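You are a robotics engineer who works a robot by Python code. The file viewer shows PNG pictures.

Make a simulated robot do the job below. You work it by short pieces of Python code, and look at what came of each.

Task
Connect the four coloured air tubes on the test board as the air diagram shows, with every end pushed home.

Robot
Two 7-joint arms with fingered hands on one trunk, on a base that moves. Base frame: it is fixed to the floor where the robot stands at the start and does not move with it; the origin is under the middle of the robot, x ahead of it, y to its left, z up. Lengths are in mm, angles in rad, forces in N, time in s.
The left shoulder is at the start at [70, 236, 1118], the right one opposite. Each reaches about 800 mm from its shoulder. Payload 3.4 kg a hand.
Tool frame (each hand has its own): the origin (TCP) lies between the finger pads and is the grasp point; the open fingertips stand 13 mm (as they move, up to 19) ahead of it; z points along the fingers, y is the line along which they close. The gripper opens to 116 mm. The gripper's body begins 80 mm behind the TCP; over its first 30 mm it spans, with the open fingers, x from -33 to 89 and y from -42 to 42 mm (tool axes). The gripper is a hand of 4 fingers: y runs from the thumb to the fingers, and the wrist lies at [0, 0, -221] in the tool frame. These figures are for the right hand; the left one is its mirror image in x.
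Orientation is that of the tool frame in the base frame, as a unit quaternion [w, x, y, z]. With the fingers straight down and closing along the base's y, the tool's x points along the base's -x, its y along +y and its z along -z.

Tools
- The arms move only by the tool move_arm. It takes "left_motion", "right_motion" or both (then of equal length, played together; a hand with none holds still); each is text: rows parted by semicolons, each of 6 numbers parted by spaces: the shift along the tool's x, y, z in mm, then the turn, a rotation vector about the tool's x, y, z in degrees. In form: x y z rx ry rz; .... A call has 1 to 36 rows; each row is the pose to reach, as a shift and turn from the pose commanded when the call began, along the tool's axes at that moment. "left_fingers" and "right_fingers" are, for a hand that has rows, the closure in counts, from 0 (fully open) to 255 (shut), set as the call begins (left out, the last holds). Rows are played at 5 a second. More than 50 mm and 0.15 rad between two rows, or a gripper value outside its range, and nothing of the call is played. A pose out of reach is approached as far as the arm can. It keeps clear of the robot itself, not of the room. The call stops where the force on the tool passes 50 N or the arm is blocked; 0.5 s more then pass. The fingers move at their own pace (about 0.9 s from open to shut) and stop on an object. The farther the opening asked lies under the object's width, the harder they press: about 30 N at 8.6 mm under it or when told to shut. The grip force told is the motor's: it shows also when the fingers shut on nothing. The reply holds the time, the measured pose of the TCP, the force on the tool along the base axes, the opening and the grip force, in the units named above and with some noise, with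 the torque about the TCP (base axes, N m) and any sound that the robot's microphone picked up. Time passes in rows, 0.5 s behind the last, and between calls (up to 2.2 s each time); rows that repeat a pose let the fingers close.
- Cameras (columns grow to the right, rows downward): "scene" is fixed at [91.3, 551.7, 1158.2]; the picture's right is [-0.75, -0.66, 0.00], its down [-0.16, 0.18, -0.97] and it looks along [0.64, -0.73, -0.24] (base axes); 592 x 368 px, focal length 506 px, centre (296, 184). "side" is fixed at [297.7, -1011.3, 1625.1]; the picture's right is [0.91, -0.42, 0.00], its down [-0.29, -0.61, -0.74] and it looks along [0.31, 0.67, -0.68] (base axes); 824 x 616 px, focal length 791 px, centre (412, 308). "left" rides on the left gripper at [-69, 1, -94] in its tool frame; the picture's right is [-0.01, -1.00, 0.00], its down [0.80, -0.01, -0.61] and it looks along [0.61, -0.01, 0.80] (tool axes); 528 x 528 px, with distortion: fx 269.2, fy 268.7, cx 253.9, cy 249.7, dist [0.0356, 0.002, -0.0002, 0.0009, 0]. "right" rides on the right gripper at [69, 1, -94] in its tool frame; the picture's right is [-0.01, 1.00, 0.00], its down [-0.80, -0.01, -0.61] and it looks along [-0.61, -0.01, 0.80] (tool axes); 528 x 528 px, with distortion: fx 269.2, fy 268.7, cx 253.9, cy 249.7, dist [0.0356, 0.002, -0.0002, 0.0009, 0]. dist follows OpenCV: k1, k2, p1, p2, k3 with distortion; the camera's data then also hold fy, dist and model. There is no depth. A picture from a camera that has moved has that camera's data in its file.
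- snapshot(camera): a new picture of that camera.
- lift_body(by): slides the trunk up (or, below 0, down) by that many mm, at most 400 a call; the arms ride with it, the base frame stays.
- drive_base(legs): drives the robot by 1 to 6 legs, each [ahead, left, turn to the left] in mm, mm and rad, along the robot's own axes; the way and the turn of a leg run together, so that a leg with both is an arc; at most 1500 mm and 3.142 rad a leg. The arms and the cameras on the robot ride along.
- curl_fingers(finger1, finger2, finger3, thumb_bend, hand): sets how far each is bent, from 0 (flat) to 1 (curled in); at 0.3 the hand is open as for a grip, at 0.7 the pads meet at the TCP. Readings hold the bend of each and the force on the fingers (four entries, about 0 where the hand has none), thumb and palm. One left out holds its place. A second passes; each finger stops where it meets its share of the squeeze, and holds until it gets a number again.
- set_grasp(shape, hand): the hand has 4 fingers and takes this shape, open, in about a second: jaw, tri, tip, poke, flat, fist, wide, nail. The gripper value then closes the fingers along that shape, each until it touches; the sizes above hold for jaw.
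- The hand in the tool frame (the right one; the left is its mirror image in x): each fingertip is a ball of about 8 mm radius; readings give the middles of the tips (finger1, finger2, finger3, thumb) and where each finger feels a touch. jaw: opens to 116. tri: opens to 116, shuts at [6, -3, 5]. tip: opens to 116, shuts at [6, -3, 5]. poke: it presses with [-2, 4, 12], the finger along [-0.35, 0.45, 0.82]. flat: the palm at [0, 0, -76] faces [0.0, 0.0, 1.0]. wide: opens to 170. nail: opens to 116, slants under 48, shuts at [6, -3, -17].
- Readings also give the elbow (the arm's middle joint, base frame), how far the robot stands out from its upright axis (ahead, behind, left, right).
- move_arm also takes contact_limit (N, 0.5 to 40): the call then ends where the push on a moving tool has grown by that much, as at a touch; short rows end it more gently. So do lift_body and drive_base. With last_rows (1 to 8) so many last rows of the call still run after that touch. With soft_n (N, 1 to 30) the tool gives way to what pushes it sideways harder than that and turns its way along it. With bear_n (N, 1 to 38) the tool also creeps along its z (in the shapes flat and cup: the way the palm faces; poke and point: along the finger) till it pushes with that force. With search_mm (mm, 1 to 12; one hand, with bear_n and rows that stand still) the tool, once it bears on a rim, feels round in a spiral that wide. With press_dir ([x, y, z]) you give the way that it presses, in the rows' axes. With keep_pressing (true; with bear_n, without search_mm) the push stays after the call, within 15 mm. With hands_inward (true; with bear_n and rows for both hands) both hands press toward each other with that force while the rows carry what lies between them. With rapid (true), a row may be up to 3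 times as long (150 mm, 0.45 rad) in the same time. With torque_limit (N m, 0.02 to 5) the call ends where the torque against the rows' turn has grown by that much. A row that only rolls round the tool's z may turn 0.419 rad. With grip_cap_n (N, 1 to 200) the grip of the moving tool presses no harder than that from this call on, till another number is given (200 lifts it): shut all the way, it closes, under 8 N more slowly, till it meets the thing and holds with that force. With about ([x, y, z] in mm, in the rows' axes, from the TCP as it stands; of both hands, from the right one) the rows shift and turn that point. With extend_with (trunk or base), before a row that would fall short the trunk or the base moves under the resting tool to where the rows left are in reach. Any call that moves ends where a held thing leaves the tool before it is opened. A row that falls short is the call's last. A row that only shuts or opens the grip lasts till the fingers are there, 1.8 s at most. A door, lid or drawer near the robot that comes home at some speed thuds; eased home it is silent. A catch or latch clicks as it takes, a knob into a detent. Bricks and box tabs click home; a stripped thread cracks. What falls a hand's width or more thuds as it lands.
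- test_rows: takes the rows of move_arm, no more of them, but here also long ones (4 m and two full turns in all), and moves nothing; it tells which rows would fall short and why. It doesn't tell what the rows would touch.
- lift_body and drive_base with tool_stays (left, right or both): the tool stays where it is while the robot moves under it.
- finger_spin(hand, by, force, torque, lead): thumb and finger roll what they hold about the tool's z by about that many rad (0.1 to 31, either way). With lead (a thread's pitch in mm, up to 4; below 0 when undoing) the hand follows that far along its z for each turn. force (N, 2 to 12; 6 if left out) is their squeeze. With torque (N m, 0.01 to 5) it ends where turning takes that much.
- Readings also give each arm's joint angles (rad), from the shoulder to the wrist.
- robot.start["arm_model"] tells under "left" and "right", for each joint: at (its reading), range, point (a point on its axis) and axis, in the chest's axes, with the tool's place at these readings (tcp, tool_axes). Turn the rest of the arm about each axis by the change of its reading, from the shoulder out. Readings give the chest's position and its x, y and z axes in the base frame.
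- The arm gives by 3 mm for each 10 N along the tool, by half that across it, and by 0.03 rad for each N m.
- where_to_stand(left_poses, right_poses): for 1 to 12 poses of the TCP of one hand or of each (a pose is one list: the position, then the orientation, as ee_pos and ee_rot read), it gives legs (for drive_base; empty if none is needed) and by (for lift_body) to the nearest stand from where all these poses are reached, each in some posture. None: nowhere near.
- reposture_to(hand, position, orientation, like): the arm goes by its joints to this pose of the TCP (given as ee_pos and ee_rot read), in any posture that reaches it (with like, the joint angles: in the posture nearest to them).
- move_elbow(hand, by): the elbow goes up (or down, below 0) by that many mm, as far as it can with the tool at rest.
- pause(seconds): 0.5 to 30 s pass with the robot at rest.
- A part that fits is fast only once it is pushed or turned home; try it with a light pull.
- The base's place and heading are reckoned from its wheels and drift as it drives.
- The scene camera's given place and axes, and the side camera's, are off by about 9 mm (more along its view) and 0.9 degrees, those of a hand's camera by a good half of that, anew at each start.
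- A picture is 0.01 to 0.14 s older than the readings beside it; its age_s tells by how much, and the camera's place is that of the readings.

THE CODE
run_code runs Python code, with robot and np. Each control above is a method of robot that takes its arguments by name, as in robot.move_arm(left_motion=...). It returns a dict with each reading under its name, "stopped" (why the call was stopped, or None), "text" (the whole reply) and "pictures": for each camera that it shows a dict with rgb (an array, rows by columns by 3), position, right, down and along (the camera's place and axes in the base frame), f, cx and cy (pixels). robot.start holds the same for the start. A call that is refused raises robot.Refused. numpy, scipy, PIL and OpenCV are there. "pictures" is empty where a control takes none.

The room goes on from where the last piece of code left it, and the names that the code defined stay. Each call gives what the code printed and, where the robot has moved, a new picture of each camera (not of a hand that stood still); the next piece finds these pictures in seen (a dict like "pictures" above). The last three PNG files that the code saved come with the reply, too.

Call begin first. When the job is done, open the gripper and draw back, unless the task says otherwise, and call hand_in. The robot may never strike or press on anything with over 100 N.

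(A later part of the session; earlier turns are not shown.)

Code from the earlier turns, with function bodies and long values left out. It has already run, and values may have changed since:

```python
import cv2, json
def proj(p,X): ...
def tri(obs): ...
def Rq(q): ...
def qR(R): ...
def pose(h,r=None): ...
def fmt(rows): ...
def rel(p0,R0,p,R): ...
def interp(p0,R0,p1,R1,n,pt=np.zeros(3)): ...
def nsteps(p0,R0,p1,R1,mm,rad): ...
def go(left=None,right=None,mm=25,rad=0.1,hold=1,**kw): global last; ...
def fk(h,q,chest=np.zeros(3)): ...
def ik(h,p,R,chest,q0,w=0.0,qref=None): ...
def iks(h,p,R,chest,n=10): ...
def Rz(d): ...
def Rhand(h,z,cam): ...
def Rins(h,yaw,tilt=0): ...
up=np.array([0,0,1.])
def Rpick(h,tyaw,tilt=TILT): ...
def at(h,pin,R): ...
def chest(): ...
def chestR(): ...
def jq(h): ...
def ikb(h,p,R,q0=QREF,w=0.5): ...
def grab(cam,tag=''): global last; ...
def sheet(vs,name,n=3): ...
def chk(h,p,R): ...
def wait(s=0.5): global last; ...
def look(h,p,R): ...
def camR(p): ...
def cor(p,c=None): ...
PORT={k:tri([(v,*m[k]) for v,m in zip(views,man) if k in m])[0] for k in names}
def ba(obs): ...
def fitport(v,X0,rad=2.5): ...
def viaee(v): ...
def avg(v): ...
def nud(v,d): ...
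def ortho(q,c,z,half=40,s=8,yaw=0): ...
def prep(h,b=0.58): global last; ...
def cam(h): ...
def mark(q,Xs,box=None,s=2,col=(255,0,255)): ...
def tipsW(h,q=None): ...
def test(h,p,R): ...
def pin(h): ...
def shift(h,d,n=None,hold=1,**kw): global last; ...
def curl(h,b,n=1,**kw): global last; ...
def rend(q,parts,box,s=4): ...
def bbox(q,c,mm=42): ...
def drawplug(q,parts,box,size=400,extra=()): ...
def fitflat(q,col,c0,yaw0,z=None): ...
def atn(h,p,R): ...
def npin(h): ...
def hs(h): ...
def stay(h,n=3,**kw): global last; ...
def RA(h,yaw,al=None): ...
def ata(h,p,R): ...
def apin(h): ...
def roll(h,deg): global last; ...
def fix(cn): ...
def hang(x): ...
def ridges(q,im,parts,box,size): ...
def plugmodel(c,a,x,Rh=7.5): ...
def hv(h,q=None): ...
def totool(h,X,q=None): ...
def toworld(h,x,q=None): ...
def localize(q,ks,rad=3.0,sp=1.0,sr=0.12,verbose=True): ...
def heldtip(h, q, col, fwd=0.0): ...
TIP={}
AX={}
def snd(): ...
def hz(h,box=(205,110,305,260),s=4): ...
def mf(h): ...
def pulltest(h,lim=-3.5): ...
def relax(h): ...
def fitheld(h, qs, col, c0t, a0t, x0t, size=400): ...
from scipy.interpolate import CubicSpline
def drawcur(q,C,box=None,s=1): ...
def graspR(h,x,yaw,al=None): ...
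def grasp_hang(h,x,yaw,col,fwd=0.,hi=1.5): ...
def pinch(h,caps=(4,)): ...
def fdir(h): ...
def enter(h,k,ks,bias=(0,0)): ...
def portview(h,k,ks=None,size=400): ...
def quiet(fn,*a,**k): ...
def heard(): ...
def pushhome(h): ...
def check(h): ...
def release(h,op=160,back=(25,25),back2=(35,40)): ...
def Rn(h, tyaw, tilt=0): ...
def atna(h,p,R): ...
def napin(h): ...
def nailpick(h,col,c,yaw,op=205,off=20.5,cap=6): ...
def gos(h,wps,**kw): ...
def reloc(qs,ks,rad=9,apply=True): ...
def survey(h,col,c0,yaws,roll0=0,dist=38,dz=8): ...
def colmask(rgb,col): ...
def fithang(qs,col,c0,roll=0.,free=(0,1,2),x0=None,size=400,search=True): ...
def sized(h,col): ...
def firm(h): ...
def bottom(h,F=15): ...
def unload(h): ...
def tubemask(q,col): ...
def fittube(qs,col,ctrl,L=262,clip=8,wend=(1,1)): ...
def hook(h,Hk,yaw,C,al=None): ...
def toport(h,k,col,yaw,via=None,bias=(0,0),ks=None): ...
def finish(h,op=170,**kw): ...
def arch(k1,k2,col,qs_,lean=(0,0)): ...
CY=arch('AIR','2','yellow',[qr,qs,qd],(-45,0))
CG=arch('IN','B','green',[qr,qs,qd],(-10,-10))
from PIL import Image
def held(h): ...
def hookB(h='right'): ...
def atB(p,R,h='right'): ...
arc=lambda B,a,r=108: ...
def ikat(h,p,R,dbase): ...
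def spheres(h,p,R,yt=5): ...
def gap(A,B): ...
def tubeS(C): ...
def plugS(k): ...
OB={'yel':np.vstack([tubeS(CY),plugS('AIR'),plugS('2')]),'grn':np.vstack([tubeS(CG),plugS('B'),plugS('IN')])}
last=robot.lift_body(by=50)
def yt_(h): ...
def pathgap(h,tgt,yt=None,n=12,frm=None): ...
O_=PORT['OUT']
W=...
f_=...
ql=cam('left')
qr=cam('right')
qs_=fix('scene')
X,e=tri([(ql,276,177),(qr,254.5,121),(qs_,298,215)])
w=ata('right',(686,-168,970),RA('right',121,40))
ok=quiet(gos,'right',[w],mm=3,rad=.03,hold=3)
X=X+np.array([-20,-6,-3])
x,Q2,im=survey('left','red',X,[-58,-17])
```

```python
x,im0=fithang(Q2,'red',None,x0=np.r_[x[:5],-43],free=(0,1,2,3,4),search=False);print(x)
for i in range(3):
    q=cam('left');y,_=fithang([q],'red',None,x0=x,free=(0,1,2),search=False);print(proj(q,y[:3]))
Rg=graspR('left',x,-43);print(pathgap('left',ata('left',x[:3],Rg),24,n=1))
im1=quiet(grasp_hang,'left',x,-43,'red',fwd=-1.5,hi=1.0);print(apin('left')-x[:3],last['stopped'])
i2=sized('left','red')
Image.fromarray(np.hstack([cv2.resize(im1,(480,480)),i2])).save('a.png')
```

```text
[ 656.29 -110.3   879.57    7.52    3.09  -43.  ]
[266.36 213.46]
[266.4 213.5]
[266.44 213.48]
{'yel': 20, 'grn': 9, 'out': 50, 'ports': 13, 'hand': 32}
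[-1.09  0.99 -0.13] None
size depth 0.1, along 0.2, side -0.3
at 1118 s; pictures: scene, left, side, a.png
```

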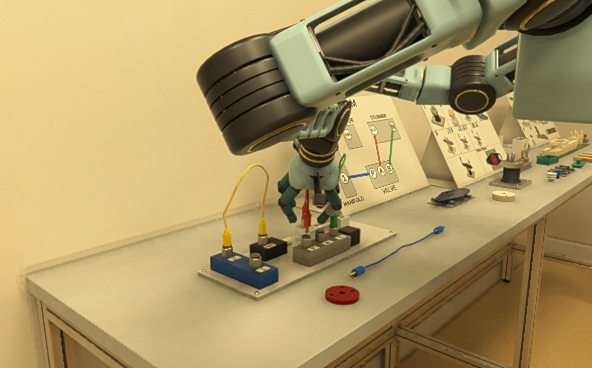

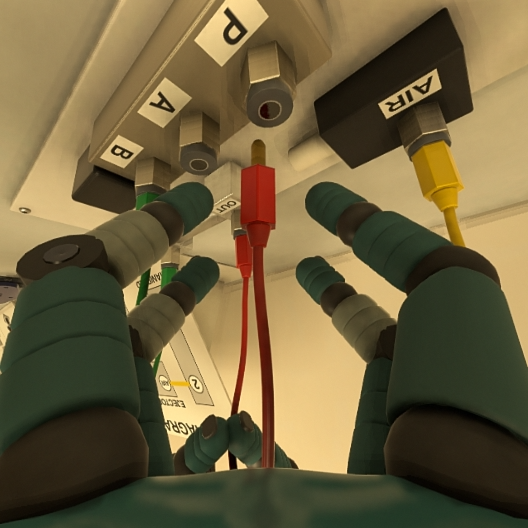

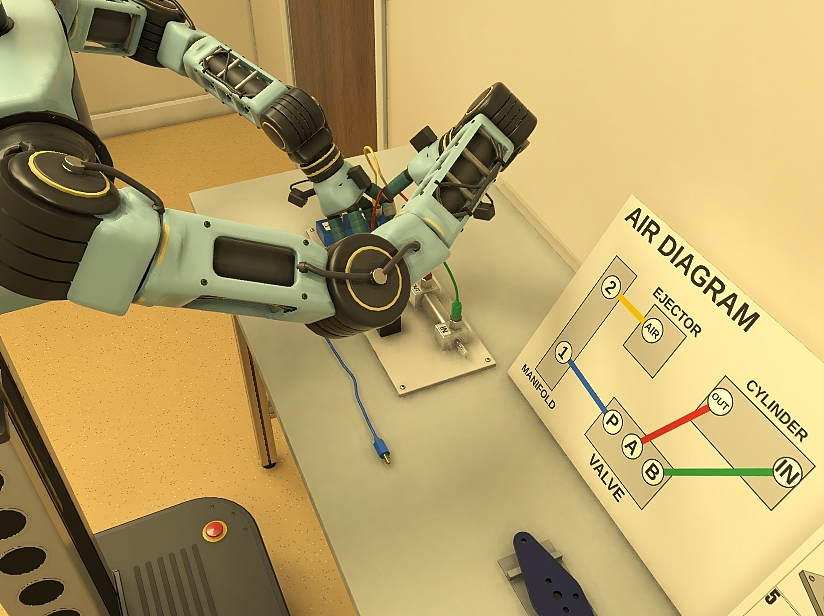

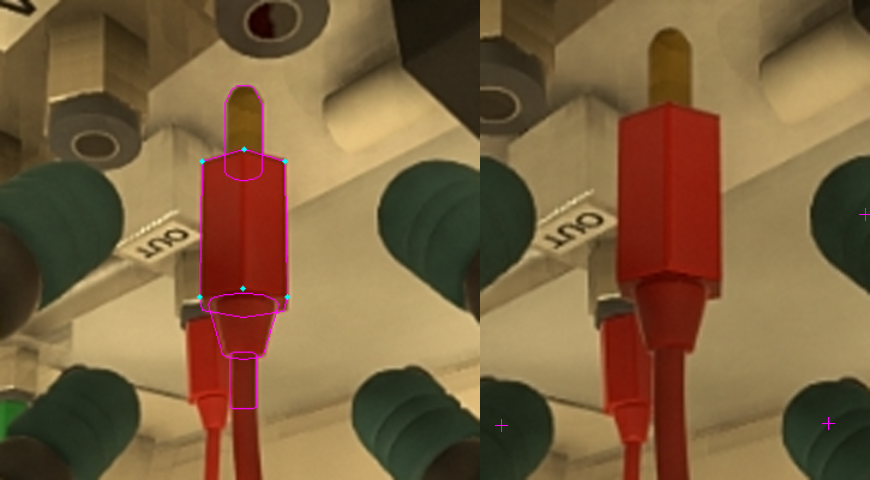

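```python
f_,a_=fdir('left');quiet(shift,'left',-f_*1.6,n=2)
i2=sized('left','red')
quiet(pinch,'left');hs('left');i3=hv('left')
Image.fromarray(np.hstack([i2,i3])).save('a.png')
```

```text
size depth 1.5, along -0.0, side -0.6
left npin [ 668.08 -124.28  918.71] F [0.3, 0.6, -0.5] w 4.8 ff 3.8 fing [4.1, 0.0, 0.1, 0.0, 4.1, 0.1] 
  tips [[-18.9, 12.7, 4.8], [18.3, 6.7, 3.7], [19.0, -7.4, 4.1], [-19.7, -11.6, 4.9]] 
  touch [[-18.8, 6.4, 5.0], None, None, [-18.8, -5.5, 4.7]] None
at 1123 s; pictures: scene, left, side, a.png
```

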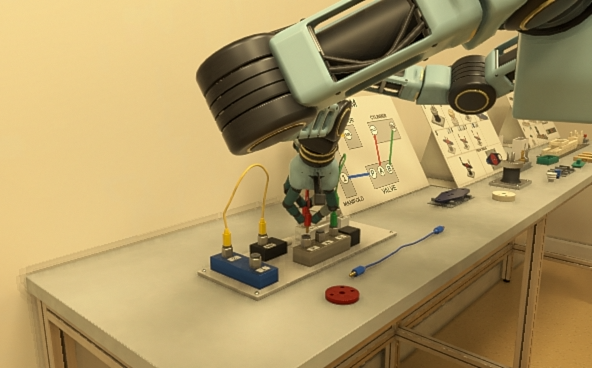

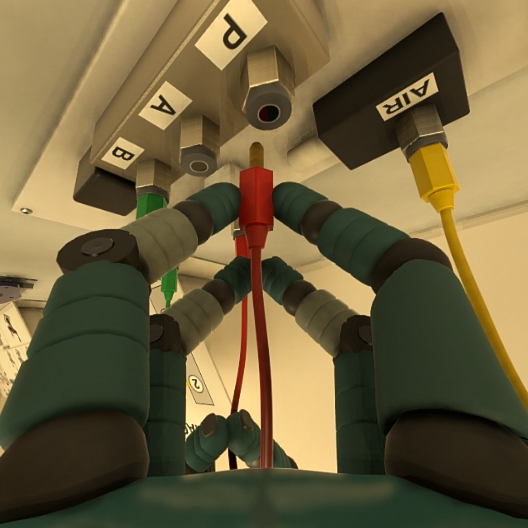

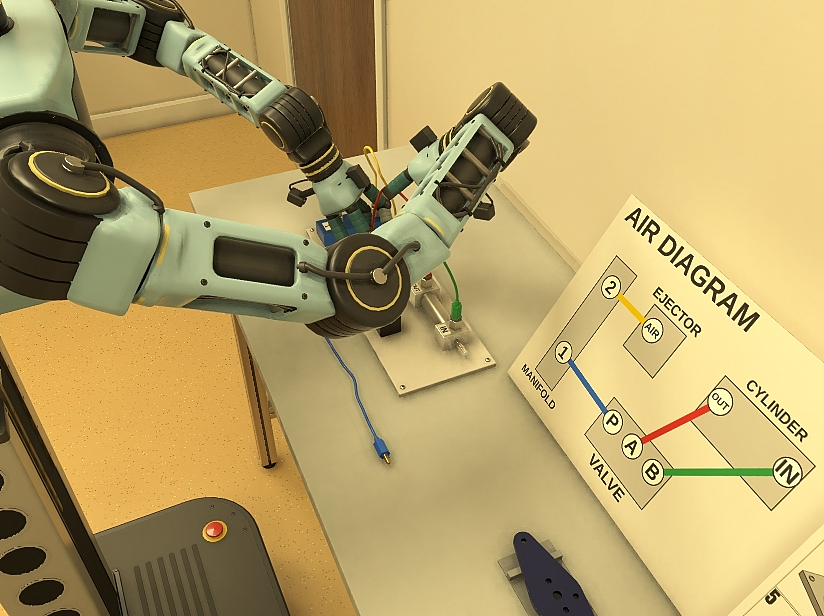

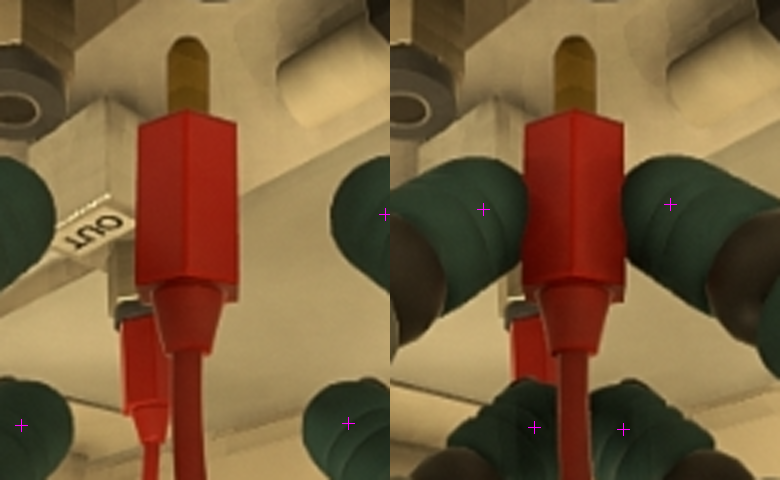

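```python
ok=firm('left');i0=hv('left')
p,R=pose('right');w1=(p-R[:,2]*45+[8,0,0],R);w2=(np.array([735,-275,1110.]),RA('right',110,35))
print(pathgap('right',w1,18),pathgap('right',w2,18,frm=w1),test('right',*w1)[:40],test('right',*w2)[:40])
if ok:
    quiet(stay,'right',4,right_fingers=200)
    ok=quiet(gos,'right',[w1],mm=6,contact_limit=3);print(ok,last['stopped'],mf('right'))
    qr=cam('right');i1=hv('left')
    Image.fromarray(np.hstack([i0,i1,cv2.resize(qr['rgb'],(480,480))])).save('a.png')
```

```text
left grip [11.5, 0.1, 0.1, 0.1, 11.6, 0.1] [-18.9, 12.7, 4.8] [-18.0, -11.5, 5.3] None
{'yel': 82, 'grn': 11, 'out': 81, 'ports': 120, 'hand': 34} {'yel': 126, 'grn': 40, 'out': 119, 'ports': 172, 'hand': 72} every row is in reach
right fingertips a every row is in reach
right fingertips a
True None [-0.1 -0.3  1.2]
at 1130 s; pictures: scene, right, side, a.png
```

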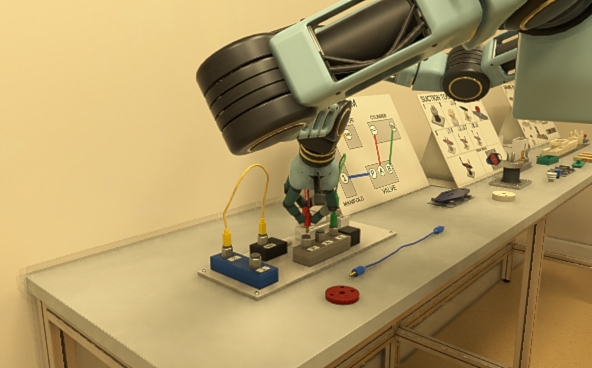

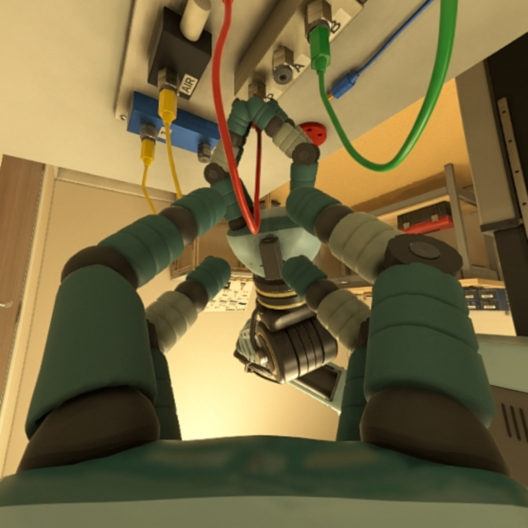

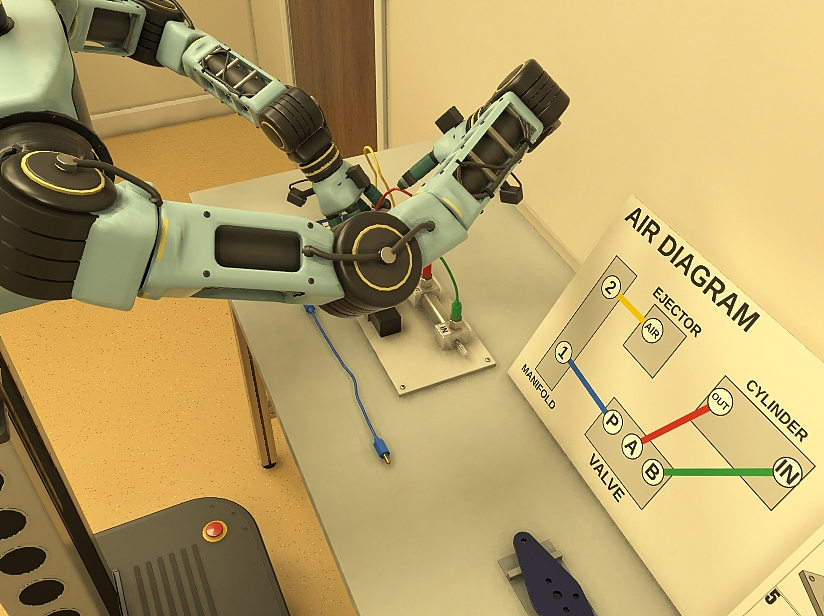

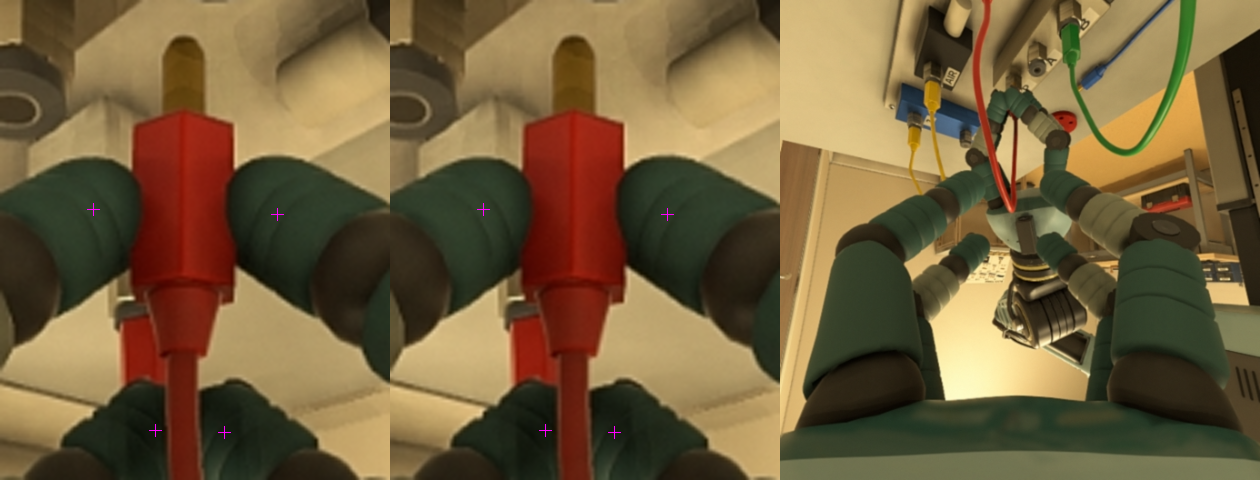

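```python
gos('right',[w2],mm=12)
for yw in (-25,-35,-45,-55,-65,-75,-85):
    print(yw,[[ '%s %.0f'%(k,min(gap(spheres('left',*ata('left',PORT['A']+[0,0,z],RA('left',yw)),yt),OB[k]) for z in (11,25,40))) for k in ('grn','yel')] for yt in (6,16)])
RW=RA('left',-52);k='A'
quiet(shift,'left',[0,0,20],n=5)
quiet(go,left=ata('left',PORT[k]+[0,0,45],RW),mm=4,rad=.03)
q=cam('left');TIP['left'],AX['left'],im0=heldtip('left',q,'red');print(TIP['left'],last['left_finger forces'],mf('left'))
quiet(go,left=(PORT[k]+[0,0,10]-RW@TIP['left'],RW),mm=4)
i1,e=portview('left',k,['A','P'],600)
Image.fromarray(np.hstack([cv2.resize(im0,(600,600)),i1])).save('a.png')
```

```text
right at [ 734.4 -275.  1110.2] err [-0.6  0.   0.2] rot err 0.25 F [-0.7, 0.3, 0.3] w 24.1 stop None
-25 [['grn 2', 'yel 49'], ['grn -4', 'yel 44']]
-35 [['grn 3', 'yel 48'], ['grn -3', 'yel 43']]
-45 [['grn 4', 'yel 49'], ['grn -2', 'yel 44']]
-55 [['grn 4', 'yel 48'], ['grn -1', 'yel 43']]
-65 [['grn 4', 'yel 41'], ['grn -2', 'yel 39']]
-75 [['grn 1', 'yel 32'], ['grn 1', 'yel 32']]
-85 [['grn 2', 'yel 22'], ['grn 6', 'yel 22']]
held: lateral, up, lean [-1.01  0.78  0.08]
[-35.24   1.01  23.8 ] [11.7, 0.0, 0.0, 0.0, 11.7, 0.0] [-0.14 -0.11  0.15]
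tip-port (fwd,left,up) [-1.61 -0.36  8.17] nudge [-1.68  0.91 -1.75]
at 1139 s; pictures: scene, right, left, side, a.png
```

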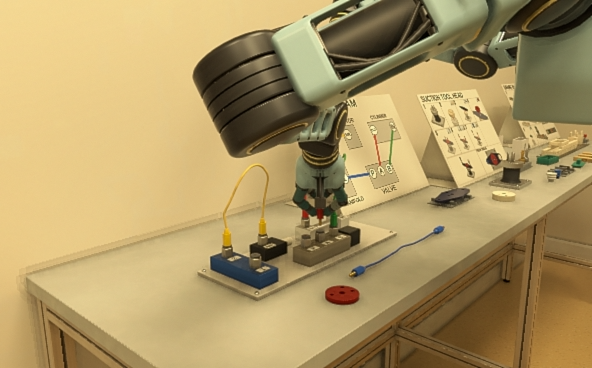

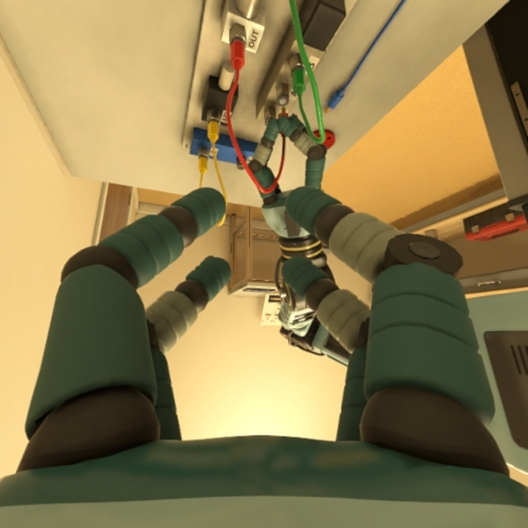

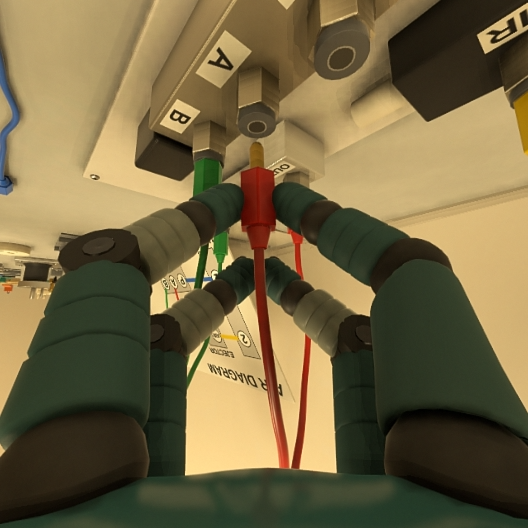

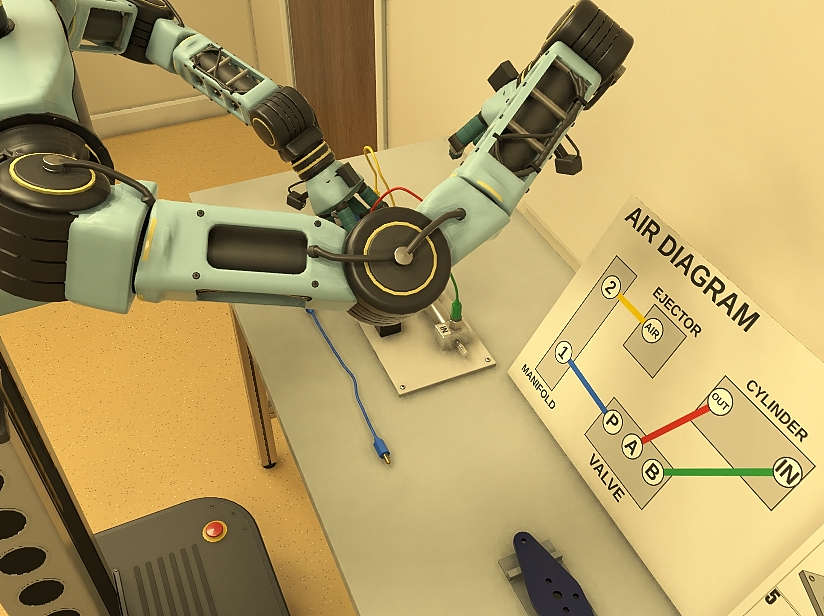

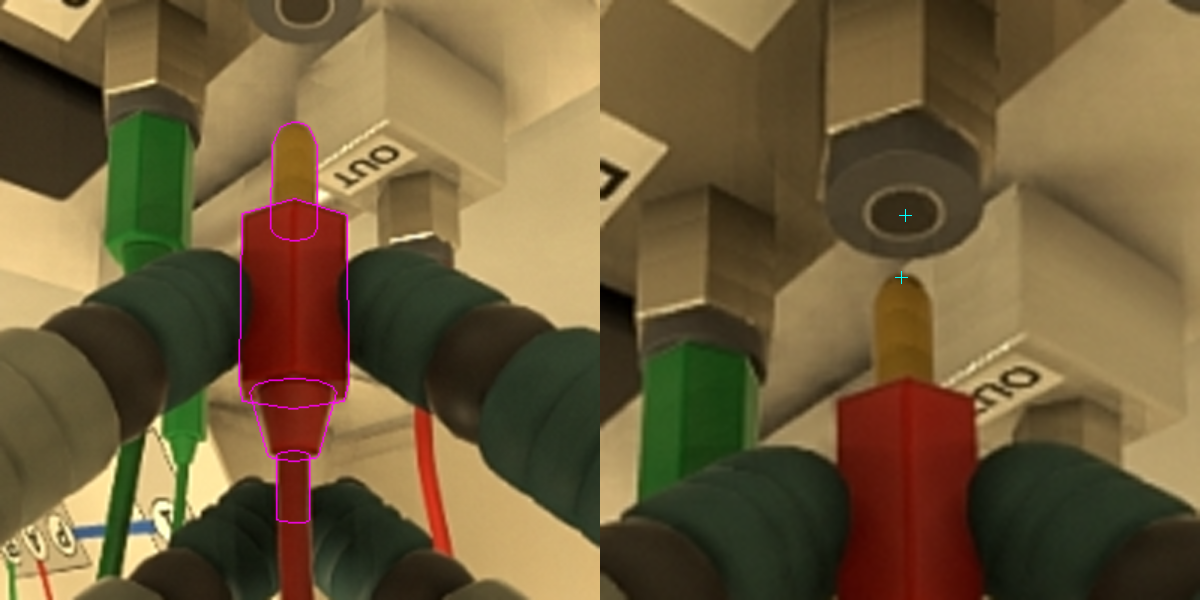

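```python
im=enter('left','A',['A','P'],bias=(-0.8,0))
Image.fromarray(im).save('a.png')
```

```text
tip-port (fwd,left,up) [-1.58 -0.35  8.22] nudge [-1.65  0.89 -1.69]
left pin [ 661.14 -154.44  911.68] F [0.1, -0.7, -0.2] M [0.02, -0.02, 0.03] w 5.2 fing [11.9, 0.0, 0.0, 0.1, 11.9, 0.0] stop None
tip-port (fwd,left,up) [ 0.47 -0.38  3.79] nudge [-0.84  0.37 -2.28]
left pin [ 661.34 -152.94  910.88] F [-0.6, 0.5, -1.1] M [-0.01, 0.01, 0.0] w 5.2 fing [11.8, 0.0, 0.1, 0.0, 11.9, 0.1] stop None
left pin [ 659.47 -153.13  902.47] F [0.3, -0.3, 2.7] M [0.05, -0.03, -0.05] w 3.9 fing [11.8, 0.0, 0.0, 0.0, 12.2, 0.1] stop None
mean F [ 0.49 -0.06  1.63]
at 1145 s; pictures: scene, left, side, a.png
```

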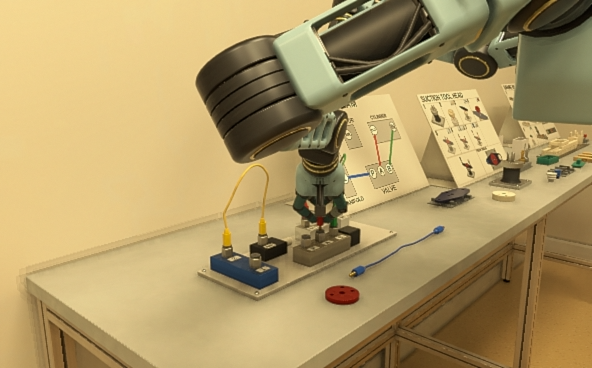

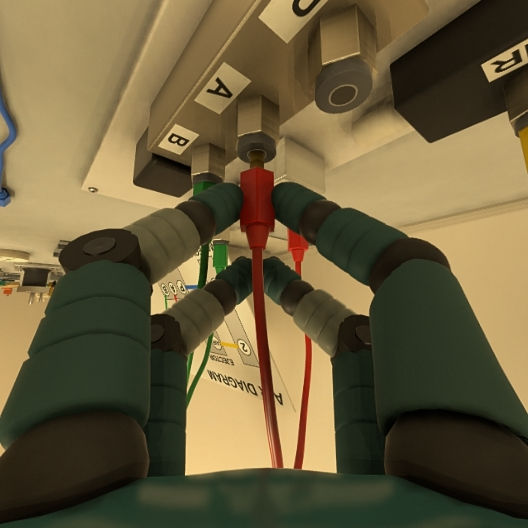

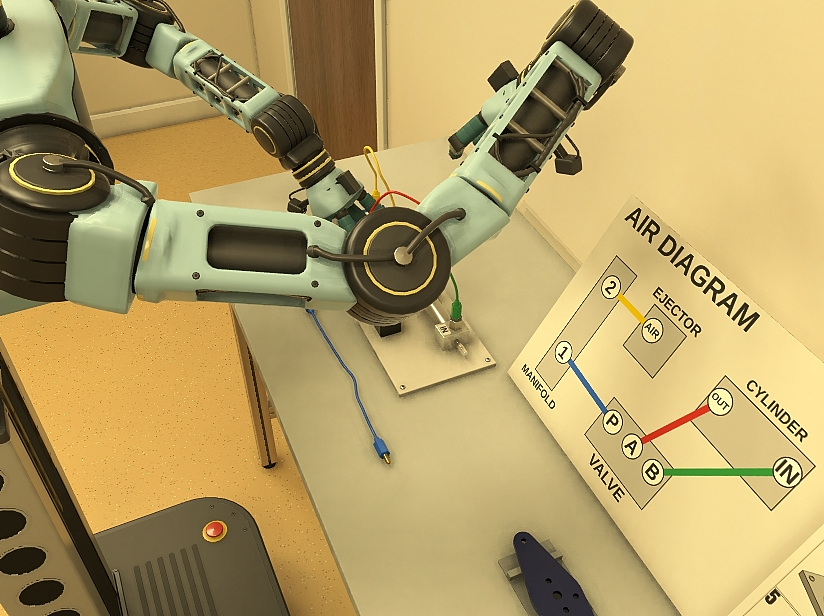

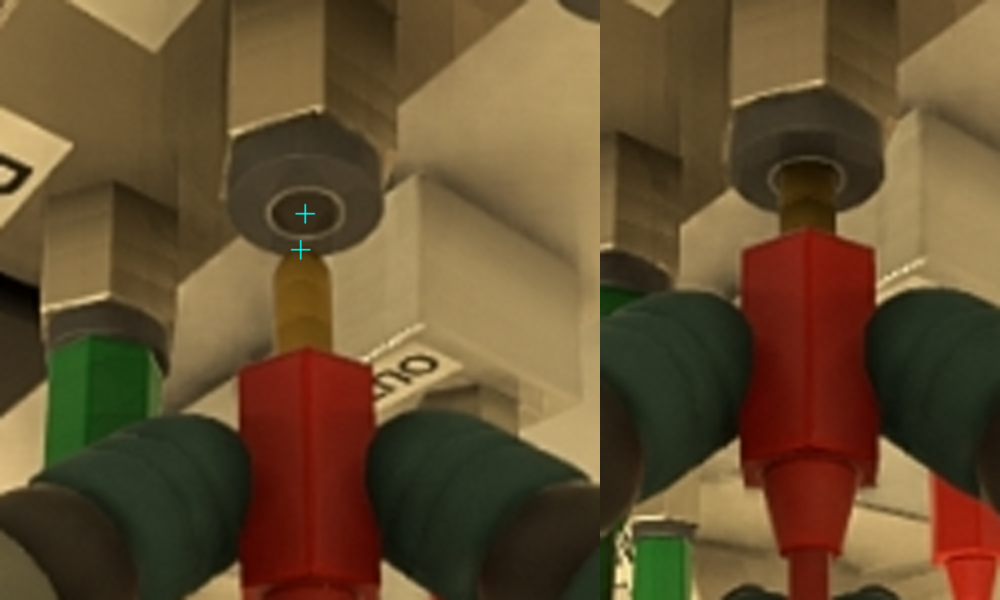

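```python
im=finish('left',205)
Image.fromarray(im).save('a.png')
```

```text
down 3.0 F [-0.04 -0.25  3.57] z 876.4 fing 17.9 [] 
down 6.0 F [-0.84 -1.09  5.24] z 873.4 fing 19.0 [] 
down 9.0 F [-0.14 -1.16  7.87] z 871.4 fing 19.2 [] 
down 10.5 F [ 0.27 -0.75  9.85] z 871.0 fing 18.8 [] 
down 12.0 F [-0.2  -0.67 11.13] z 869.3 fing 19.6 [] 
down 13.5 F [-0.36 -1.28  9.06] z 867.7 fing 18.9 ['heard: snap'] 
down 15.0 F [-0.2  -1.23  8.88] z 865.7 fing 19.1 [] 
down 16.5 F [ 0.31 -1.22 11.72] z 865.4 fing 19.3 [] 
down 18.0 F [ 0.46 -1.32 15.77] z 865.2 fing 20.1 [] 
snap True
unloaded [ 2.78 -1.86  2.35]
left pin [ 635.25 -121.25  910.25] F [0.8, 0.0, -0.3] M [-0.03, -0.01, -0.02] w 23.2 fing [0.0, 0.0, 0.1, 0.0, 0.0, 0.0] stop None
left pin [595.65 -70.92 937.41] F [-0.3, 0.4, 0.2] M [0.02, 0.04, 0.03] w 23.2 fing [0.0, 0.0, 0.0, 0.0, 0.0, 0.0] stop None
at 1178 s; pictures: scene, left, side, a.png
```

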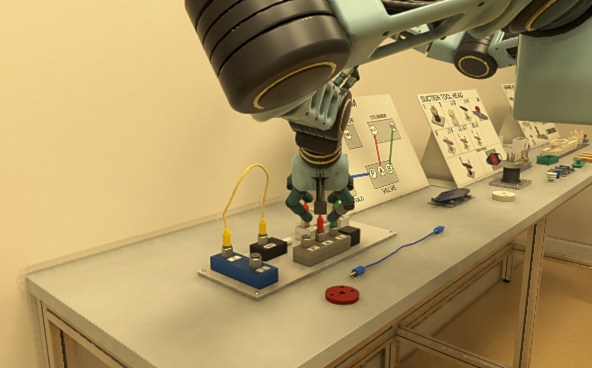

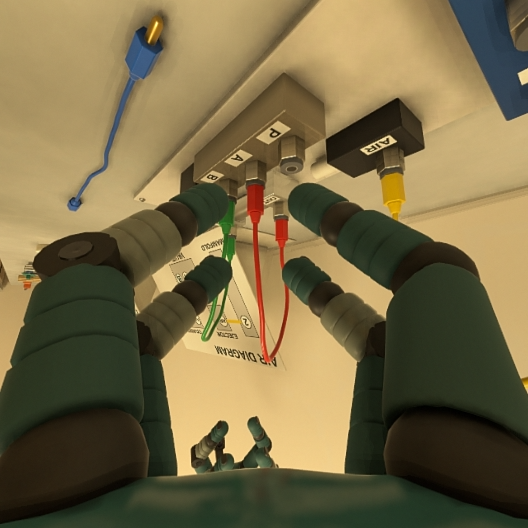

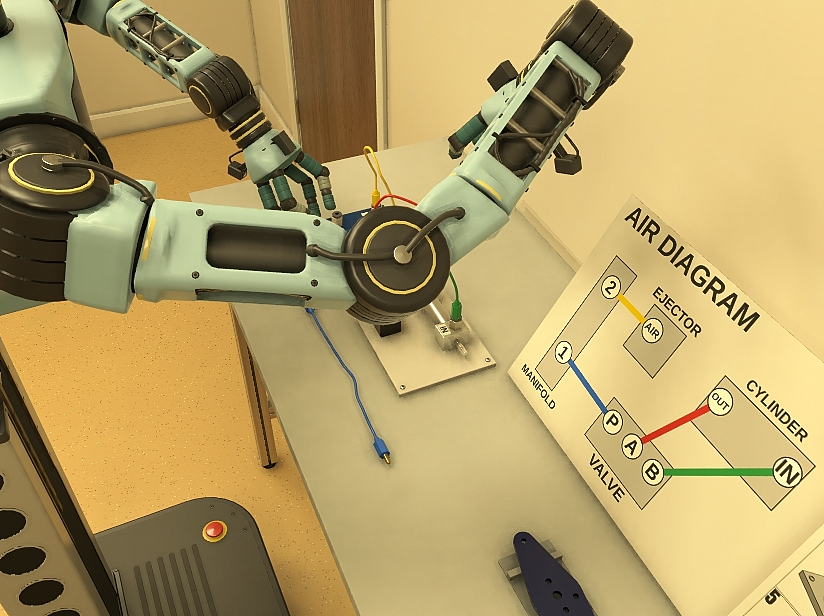

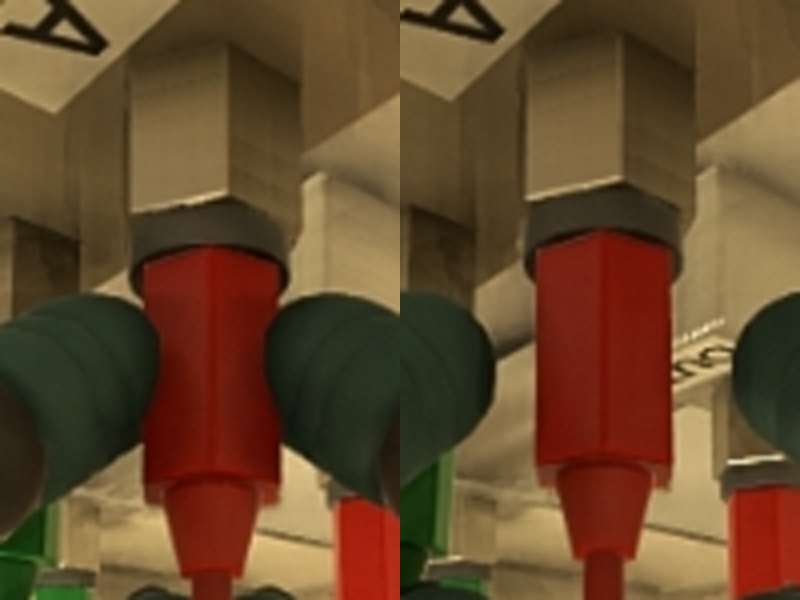

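```python
ql=cam('left');qr=cam('right');qs_=fix('scene');qd=fix('side')
CRa=arch('A','OUT','red',[ql,qr,qs_]);print(CRa[::5])
CG=fittube([ql,qr,qs_,qd],'green',CG[::5],wend=(1,3));print(CG[::5])
OB['red']=np.vstack([tubeS(CRa),plugS('A'),plugS('OUT')]);OB['grn']=np.vstack([tubeS(CG),plugS('B'),plugS('IN')]);OB.pop('out')
OB['ports']=np.array([np.r_[PORT[k]+[0,0,-7],9.5] for k in ('P','1')])
Rv=RA('right',120,42);w1=ata('right',PORT['OUT']+Rz(120)@[-45,-12,0]+[0,0,150],Rv);w2=ata('right',PORT['OUT']+Rz(120)@[-40,-12,0]+[0,0,5],Rv)
print(pathgap('right',w1),pathgap('right',w2,frm=w1),test('right',*w1)[:200],test('right',*w2)[:200])
Image.fromarray(np.hstack([drawcur(ql,np.vstack([CRa,CG])),drawcur(qr,np.vstack([CRa,CG]))])).save('a.png')
```

```text
[[ 641.46 -131.24  885.79]
 [ 628.28 -109.51  874.13]
 [ 616.95  -84.41  892.83]
 [ 620.79  -79.29  918.41]
 [ 638.8   -97.23  927.56]
 [ 654.58 -115.72  908.19]
 [ 675.63 -132.93  889.69]
 [ 700.14 -152.52  884.28]
 [ 715.86 -177.9   886.05]]
[[ 713.84 -277.75  886.09]
 [ 712.86 -296.1   871.19]
 [ 724.75 -287.43  851.34]
 [ 713.88 -266.16  858.55]
 [ 706.19 -282.63  877.87]
 [ 698.64 -257.2   887.8 ]
 [ 676.89 -231.92  885.37]
 [ 657.44 -203.1   888.25]
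 [ 640.91 -171.52  886.04]]
{'yel': 142, 'grn': 117, 'ports': 205, 'red': 119, 'hand': 182} {'yel': 105, 'grn': 10, 'ports': 113, 'red': 3, 'hand': 155} right hand would fall short: row 4, 5 (row 4: joint 7 at its end (1 is at the shoulder); short by 16.0 mm and 0.035 rad; another posture of the arm reaches the last pose; with extend_with the robot lo right hand would fall short: row 5, 6, 7, 8, 9, 10 (row 5: joint 7 at its end (1 is at the shoulder); short by 15.0 mm and 0.017 rad; the last pose is in reach with the trunk moved by -100.0 mm; with
at 1179 s; pictures: scene, side, a.png
```

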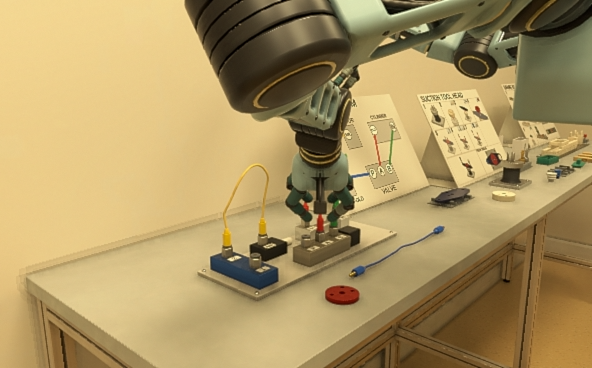

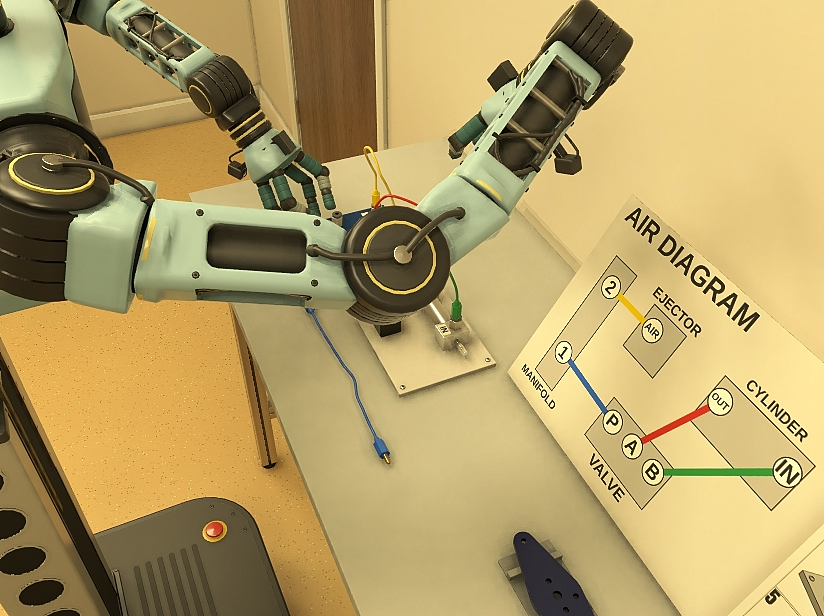

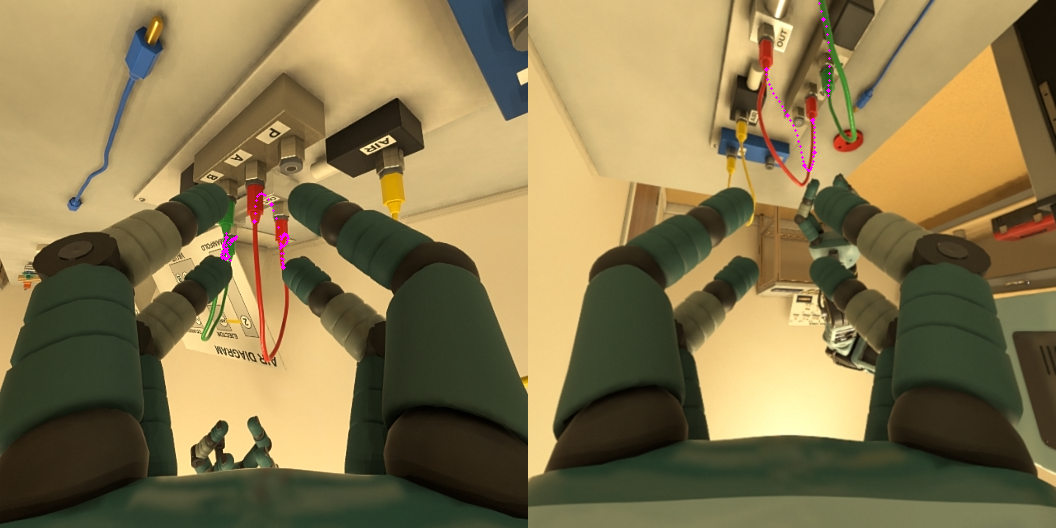

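```python
def spl(P_):
    P_=np.array(P_,float);s=np.r_[0,np.cumsum(np.linalg.norm(np.diff(P_,axis=0),axis=1))];return CubicSpline(s/s[-1],P_)(np.linspace(0,1,41))
CG=spl([(713.8,-277.8,886),(710,-275,918),(699,-266,950),(681,-254,973),(661,-230,983),(648,-202,974),(642,-184,950),(641,-174,918),(640.8,-171.3,886)])
CRa=arch('A','OUT','red',[ql,qr]);print(CRa[::5])
OB['red']=np.vstack([tubeS(CRa),plugS('A'),plugS('OUT')]);OB['grn']=np.vstack([tubeS(CG),plugS('B'),plugS('IN')])
Image.fromarray(np.hstack([drawcur(ql,np.vstack([CRa,CG,CY])),drawcur(qr,np.vstack([CRa,CG,CY]))])).save('a.png')
for yw,al in ((105,40),(110,40),(115,40),(115,30)):
    Rv=RA('right',yw,al);w1=ata('right',PORT['OUT']+Rz(yw)@[-45,-25,0]+[0,0,150],Rv);w2=ata('right',PORT['OUT']+Rz(yw)@[-35,-25,0]+[0,0,-5],Rv)
    print(yw,al,pathgap('right',w1),pathgap('right',w2,frm=w1),test('right',*w1)[:60],test('right',*w2)[:160])
```

```text
[[ 641.46 -131.24  885.79]
 [ 642.24 -127.53  918.63]
 [ 645.67 -127.48  951.44]
 [ 657.32 -137.65  979.59]
 [ 679.11 -156.08  993.26]
 [ 704.88 -170.27  980.6 ]
 [ 719.53 -177.28  952.84]
 [ 720.68 -178.79  919.73]
 [ 715.69 -177.71  886.18]]
105 40 {'yel': 148, 'grn': 53, 'ports': 205, 'red': 47, 'hand': 182} {'yel': 107, 'grn': 10, 'ports': 106, 'red': -8, 'hand': 153} every row is in reach
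right fingertips at the last pose, as  right hand would fall short: row 10, 11 (row 10: joint 7 at its end (1 is at the shoulder); short by 24.0 mm and 0.017 rad; another posture of the arm reaches t
110 40 {'yel': 147, 'grn': 57, 'ports': 206, 'red': 47, 'hand': 182} {'yel': 103, 'grn': 14, 'ports': 106, 'red': -8, 'hand': 153} every row is in reach
right fingertips at the last pose, as  right hand would fall short: row 7, 8, 9, 10, 11 (row 7: joint 7 at its end (1 is at the shoulder); short by 5.0 mm and 0.0 rad; the last pose is in reach with 
115 40 {'yel': 143, 'grn': 60, 'ports': 206, 'red': 47, 'hand': 183} {'yel': 99, 'grn': 18, 'ports': 106, 'red': -8, 'hand': 153} right hand would fall short: row 5 (row 5: joint 7 at its en right hand would fall short: row 6, 7, 8, 9, 10, 11 (row 6: joint 7 at its end (1 is at the shoulder); short by 12.0 mm and 0.0 rad; the last pose is in reach w
115 30 {'yel': 138, 'grn': 61, 'ports': 200, 'red': 41, 'hand': 177} {'yel': 95, 'grn': 21, 'ports': 101, 'red': -10, 'hand': 150} every row is in reach
right fingertips at the last pose, as  right hand would fall short: row 8, 9, 10, 11 (row 8: joint 7 at its end (1 is at the shoulder); short by 24.0 mm and 0.017 rad; another posture of the arm reac
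at 1179 s; pictures: scene, side, a.png
```

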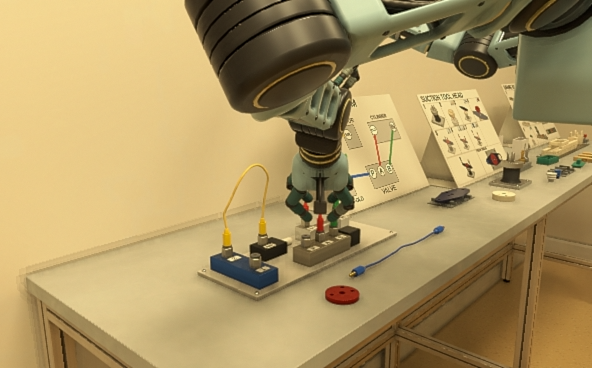

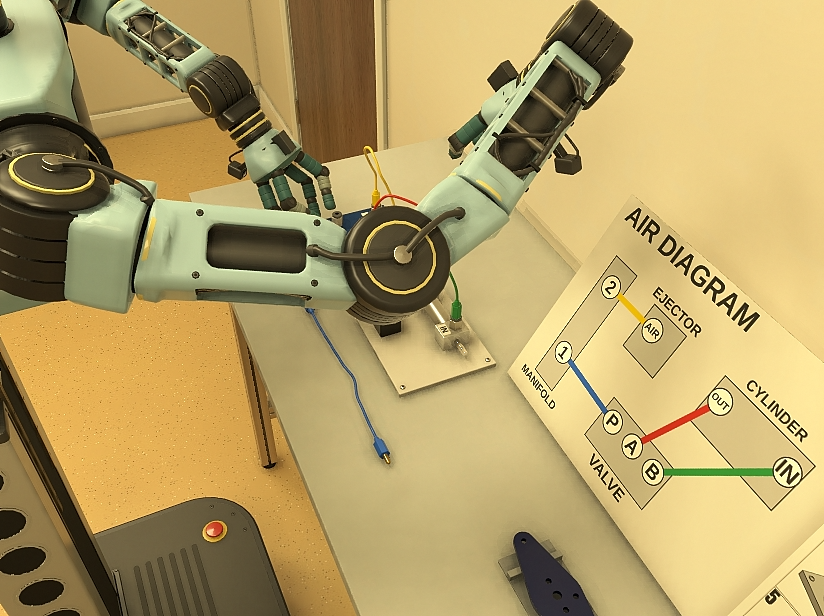

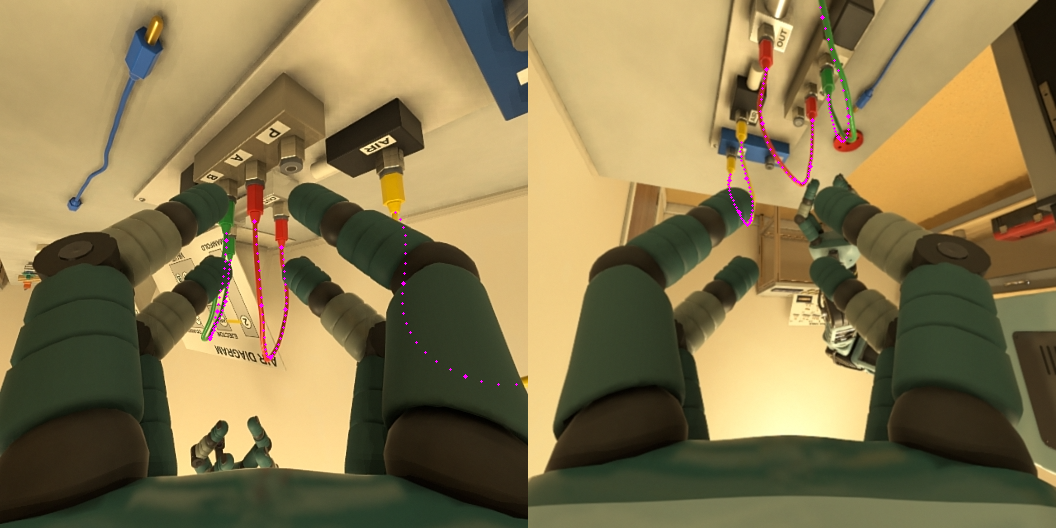

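```python
Rv=RA('right',88,48);w1=ata('right',(780,-205,1010),Rv);w2=ata('right',(780,-205,848),Rv)
g=pathgap('right',w2,frm=w1);print(pathgap('right',w1),g,test('right',*w1)[:100],test('right',*w2)[:260])
S=spheres('right',*w2,18);print('lowest',(S[:,2]-S[:,3]).min(),'cam',S[-7])
if min(g.values())>8 and gos('right',[w1,w2],mm=14):
    q=cam('right');print(q['position'])
    Image.fromarray(np.hstack([drawplug(q,plugmodel(PORT[k]+[0,0,11],-up,Rz(-56)@[1,0,0])[:0],bbox(q,PORT[k]+[0,0,8],22),500,extra=[PORT[k]+[0,0,22]]) for k in ('OUT','A')])).save('a.png')
```

```text
{'yel': 150, 'grn': 72, 'ports': 212, 'red': 58, 'hand': 201} {'yel': 114, 'grn': 21, 'ports': 131, 'red': 16, 'hand': 173} every row is in reach
right fingertips at the last pose, as now bent (base frame): [[760.0, -204.0,  right hand would fall short: row 11 (row 11: joint 7 at its end (1 is at the shoulder); short by 11.0 mm and 0.017 rad; another posture of the arm reaches the last pose; with extend_with the robot looks for a place from which the rows are in reach)
right finge
lowest 840.3345653031794 cam [ 776.05 -318.05  878.54   22.  ]
right at [ 780.9 -195.3 1028. ] err [0.57 0.34 0.87] rot err 0.32 F [1.5, 0.9, -0.2] w 24.0 stop None
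right hand would fall short: row 7 (row 7: joint 7 at its end (1 is at the shoulder); short by 8.0 mm and 0.0 rad; another posture of the arm reaches the last pose; with extend_with the robot looks for a place from which the rows are in reach)
right fingertips at the last pose, as now bent (base frame): [[760.0, -204.0, 848.0], [759.0, -179.0, 877.0], [800.0, -180.0, 876.0], [800.0, -205.0, 848.0]]
at 1181 s; pictures: scene, right, side
```

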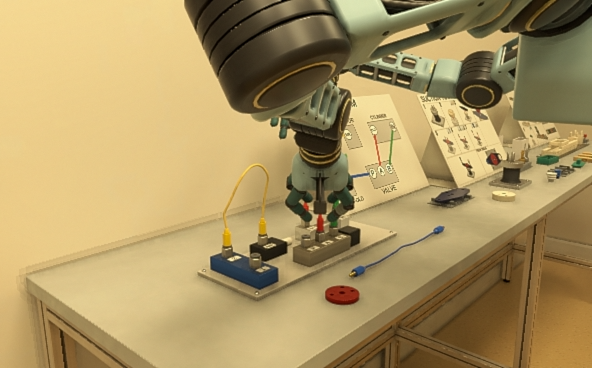

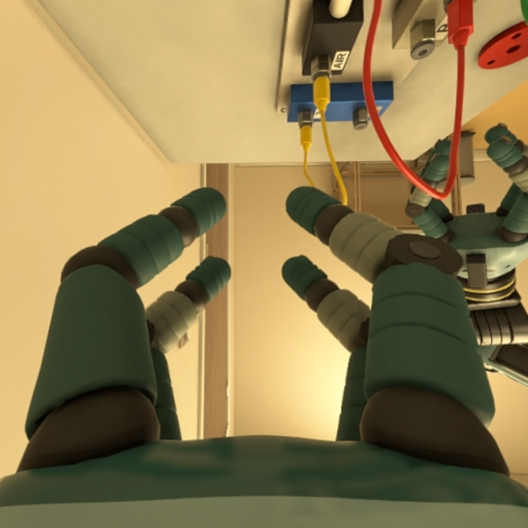

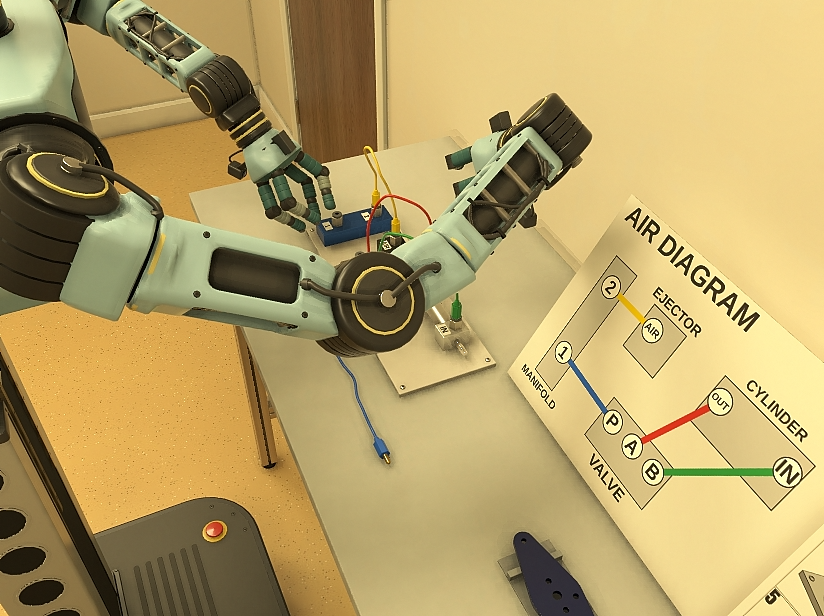

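```python
Rv=RA('right',86,48);w2=ata('right',(776,-200,862),Rv)
g=pathgap('right',w2);print(g)
if min(g.values())>8 and gos('right',[w2],mm=12,contact_limit=5):
    q=cam('right');print(q['position'],jq('right'));qOUT=q
    Image.fromarray(np.hstack([drawplug(q,[],bbox(q,PORT[k]+[0,0,8],22),500,extra=[PORT[k]+[0,0,22]]) for k in ('OUT','A','B')])).save('a.png')
```

```text
{'yel': 109, 'grn': 18, 'ports': 129, 'red': 10, 'hand': 168}
right at [ 776.8 -191.   878.4] err [ 0.15 -0.35 -0.73] rot err 0.18 F [0.6, 0.7, 0.3] w 24.0 stop None
[ 768.69 -310.31  888.71] [ 0.85  0.19 -0.75  0.83  1.46 -1.17 -2.9 ]
at 1189 s; pictures: scene, right, side, a.png
```

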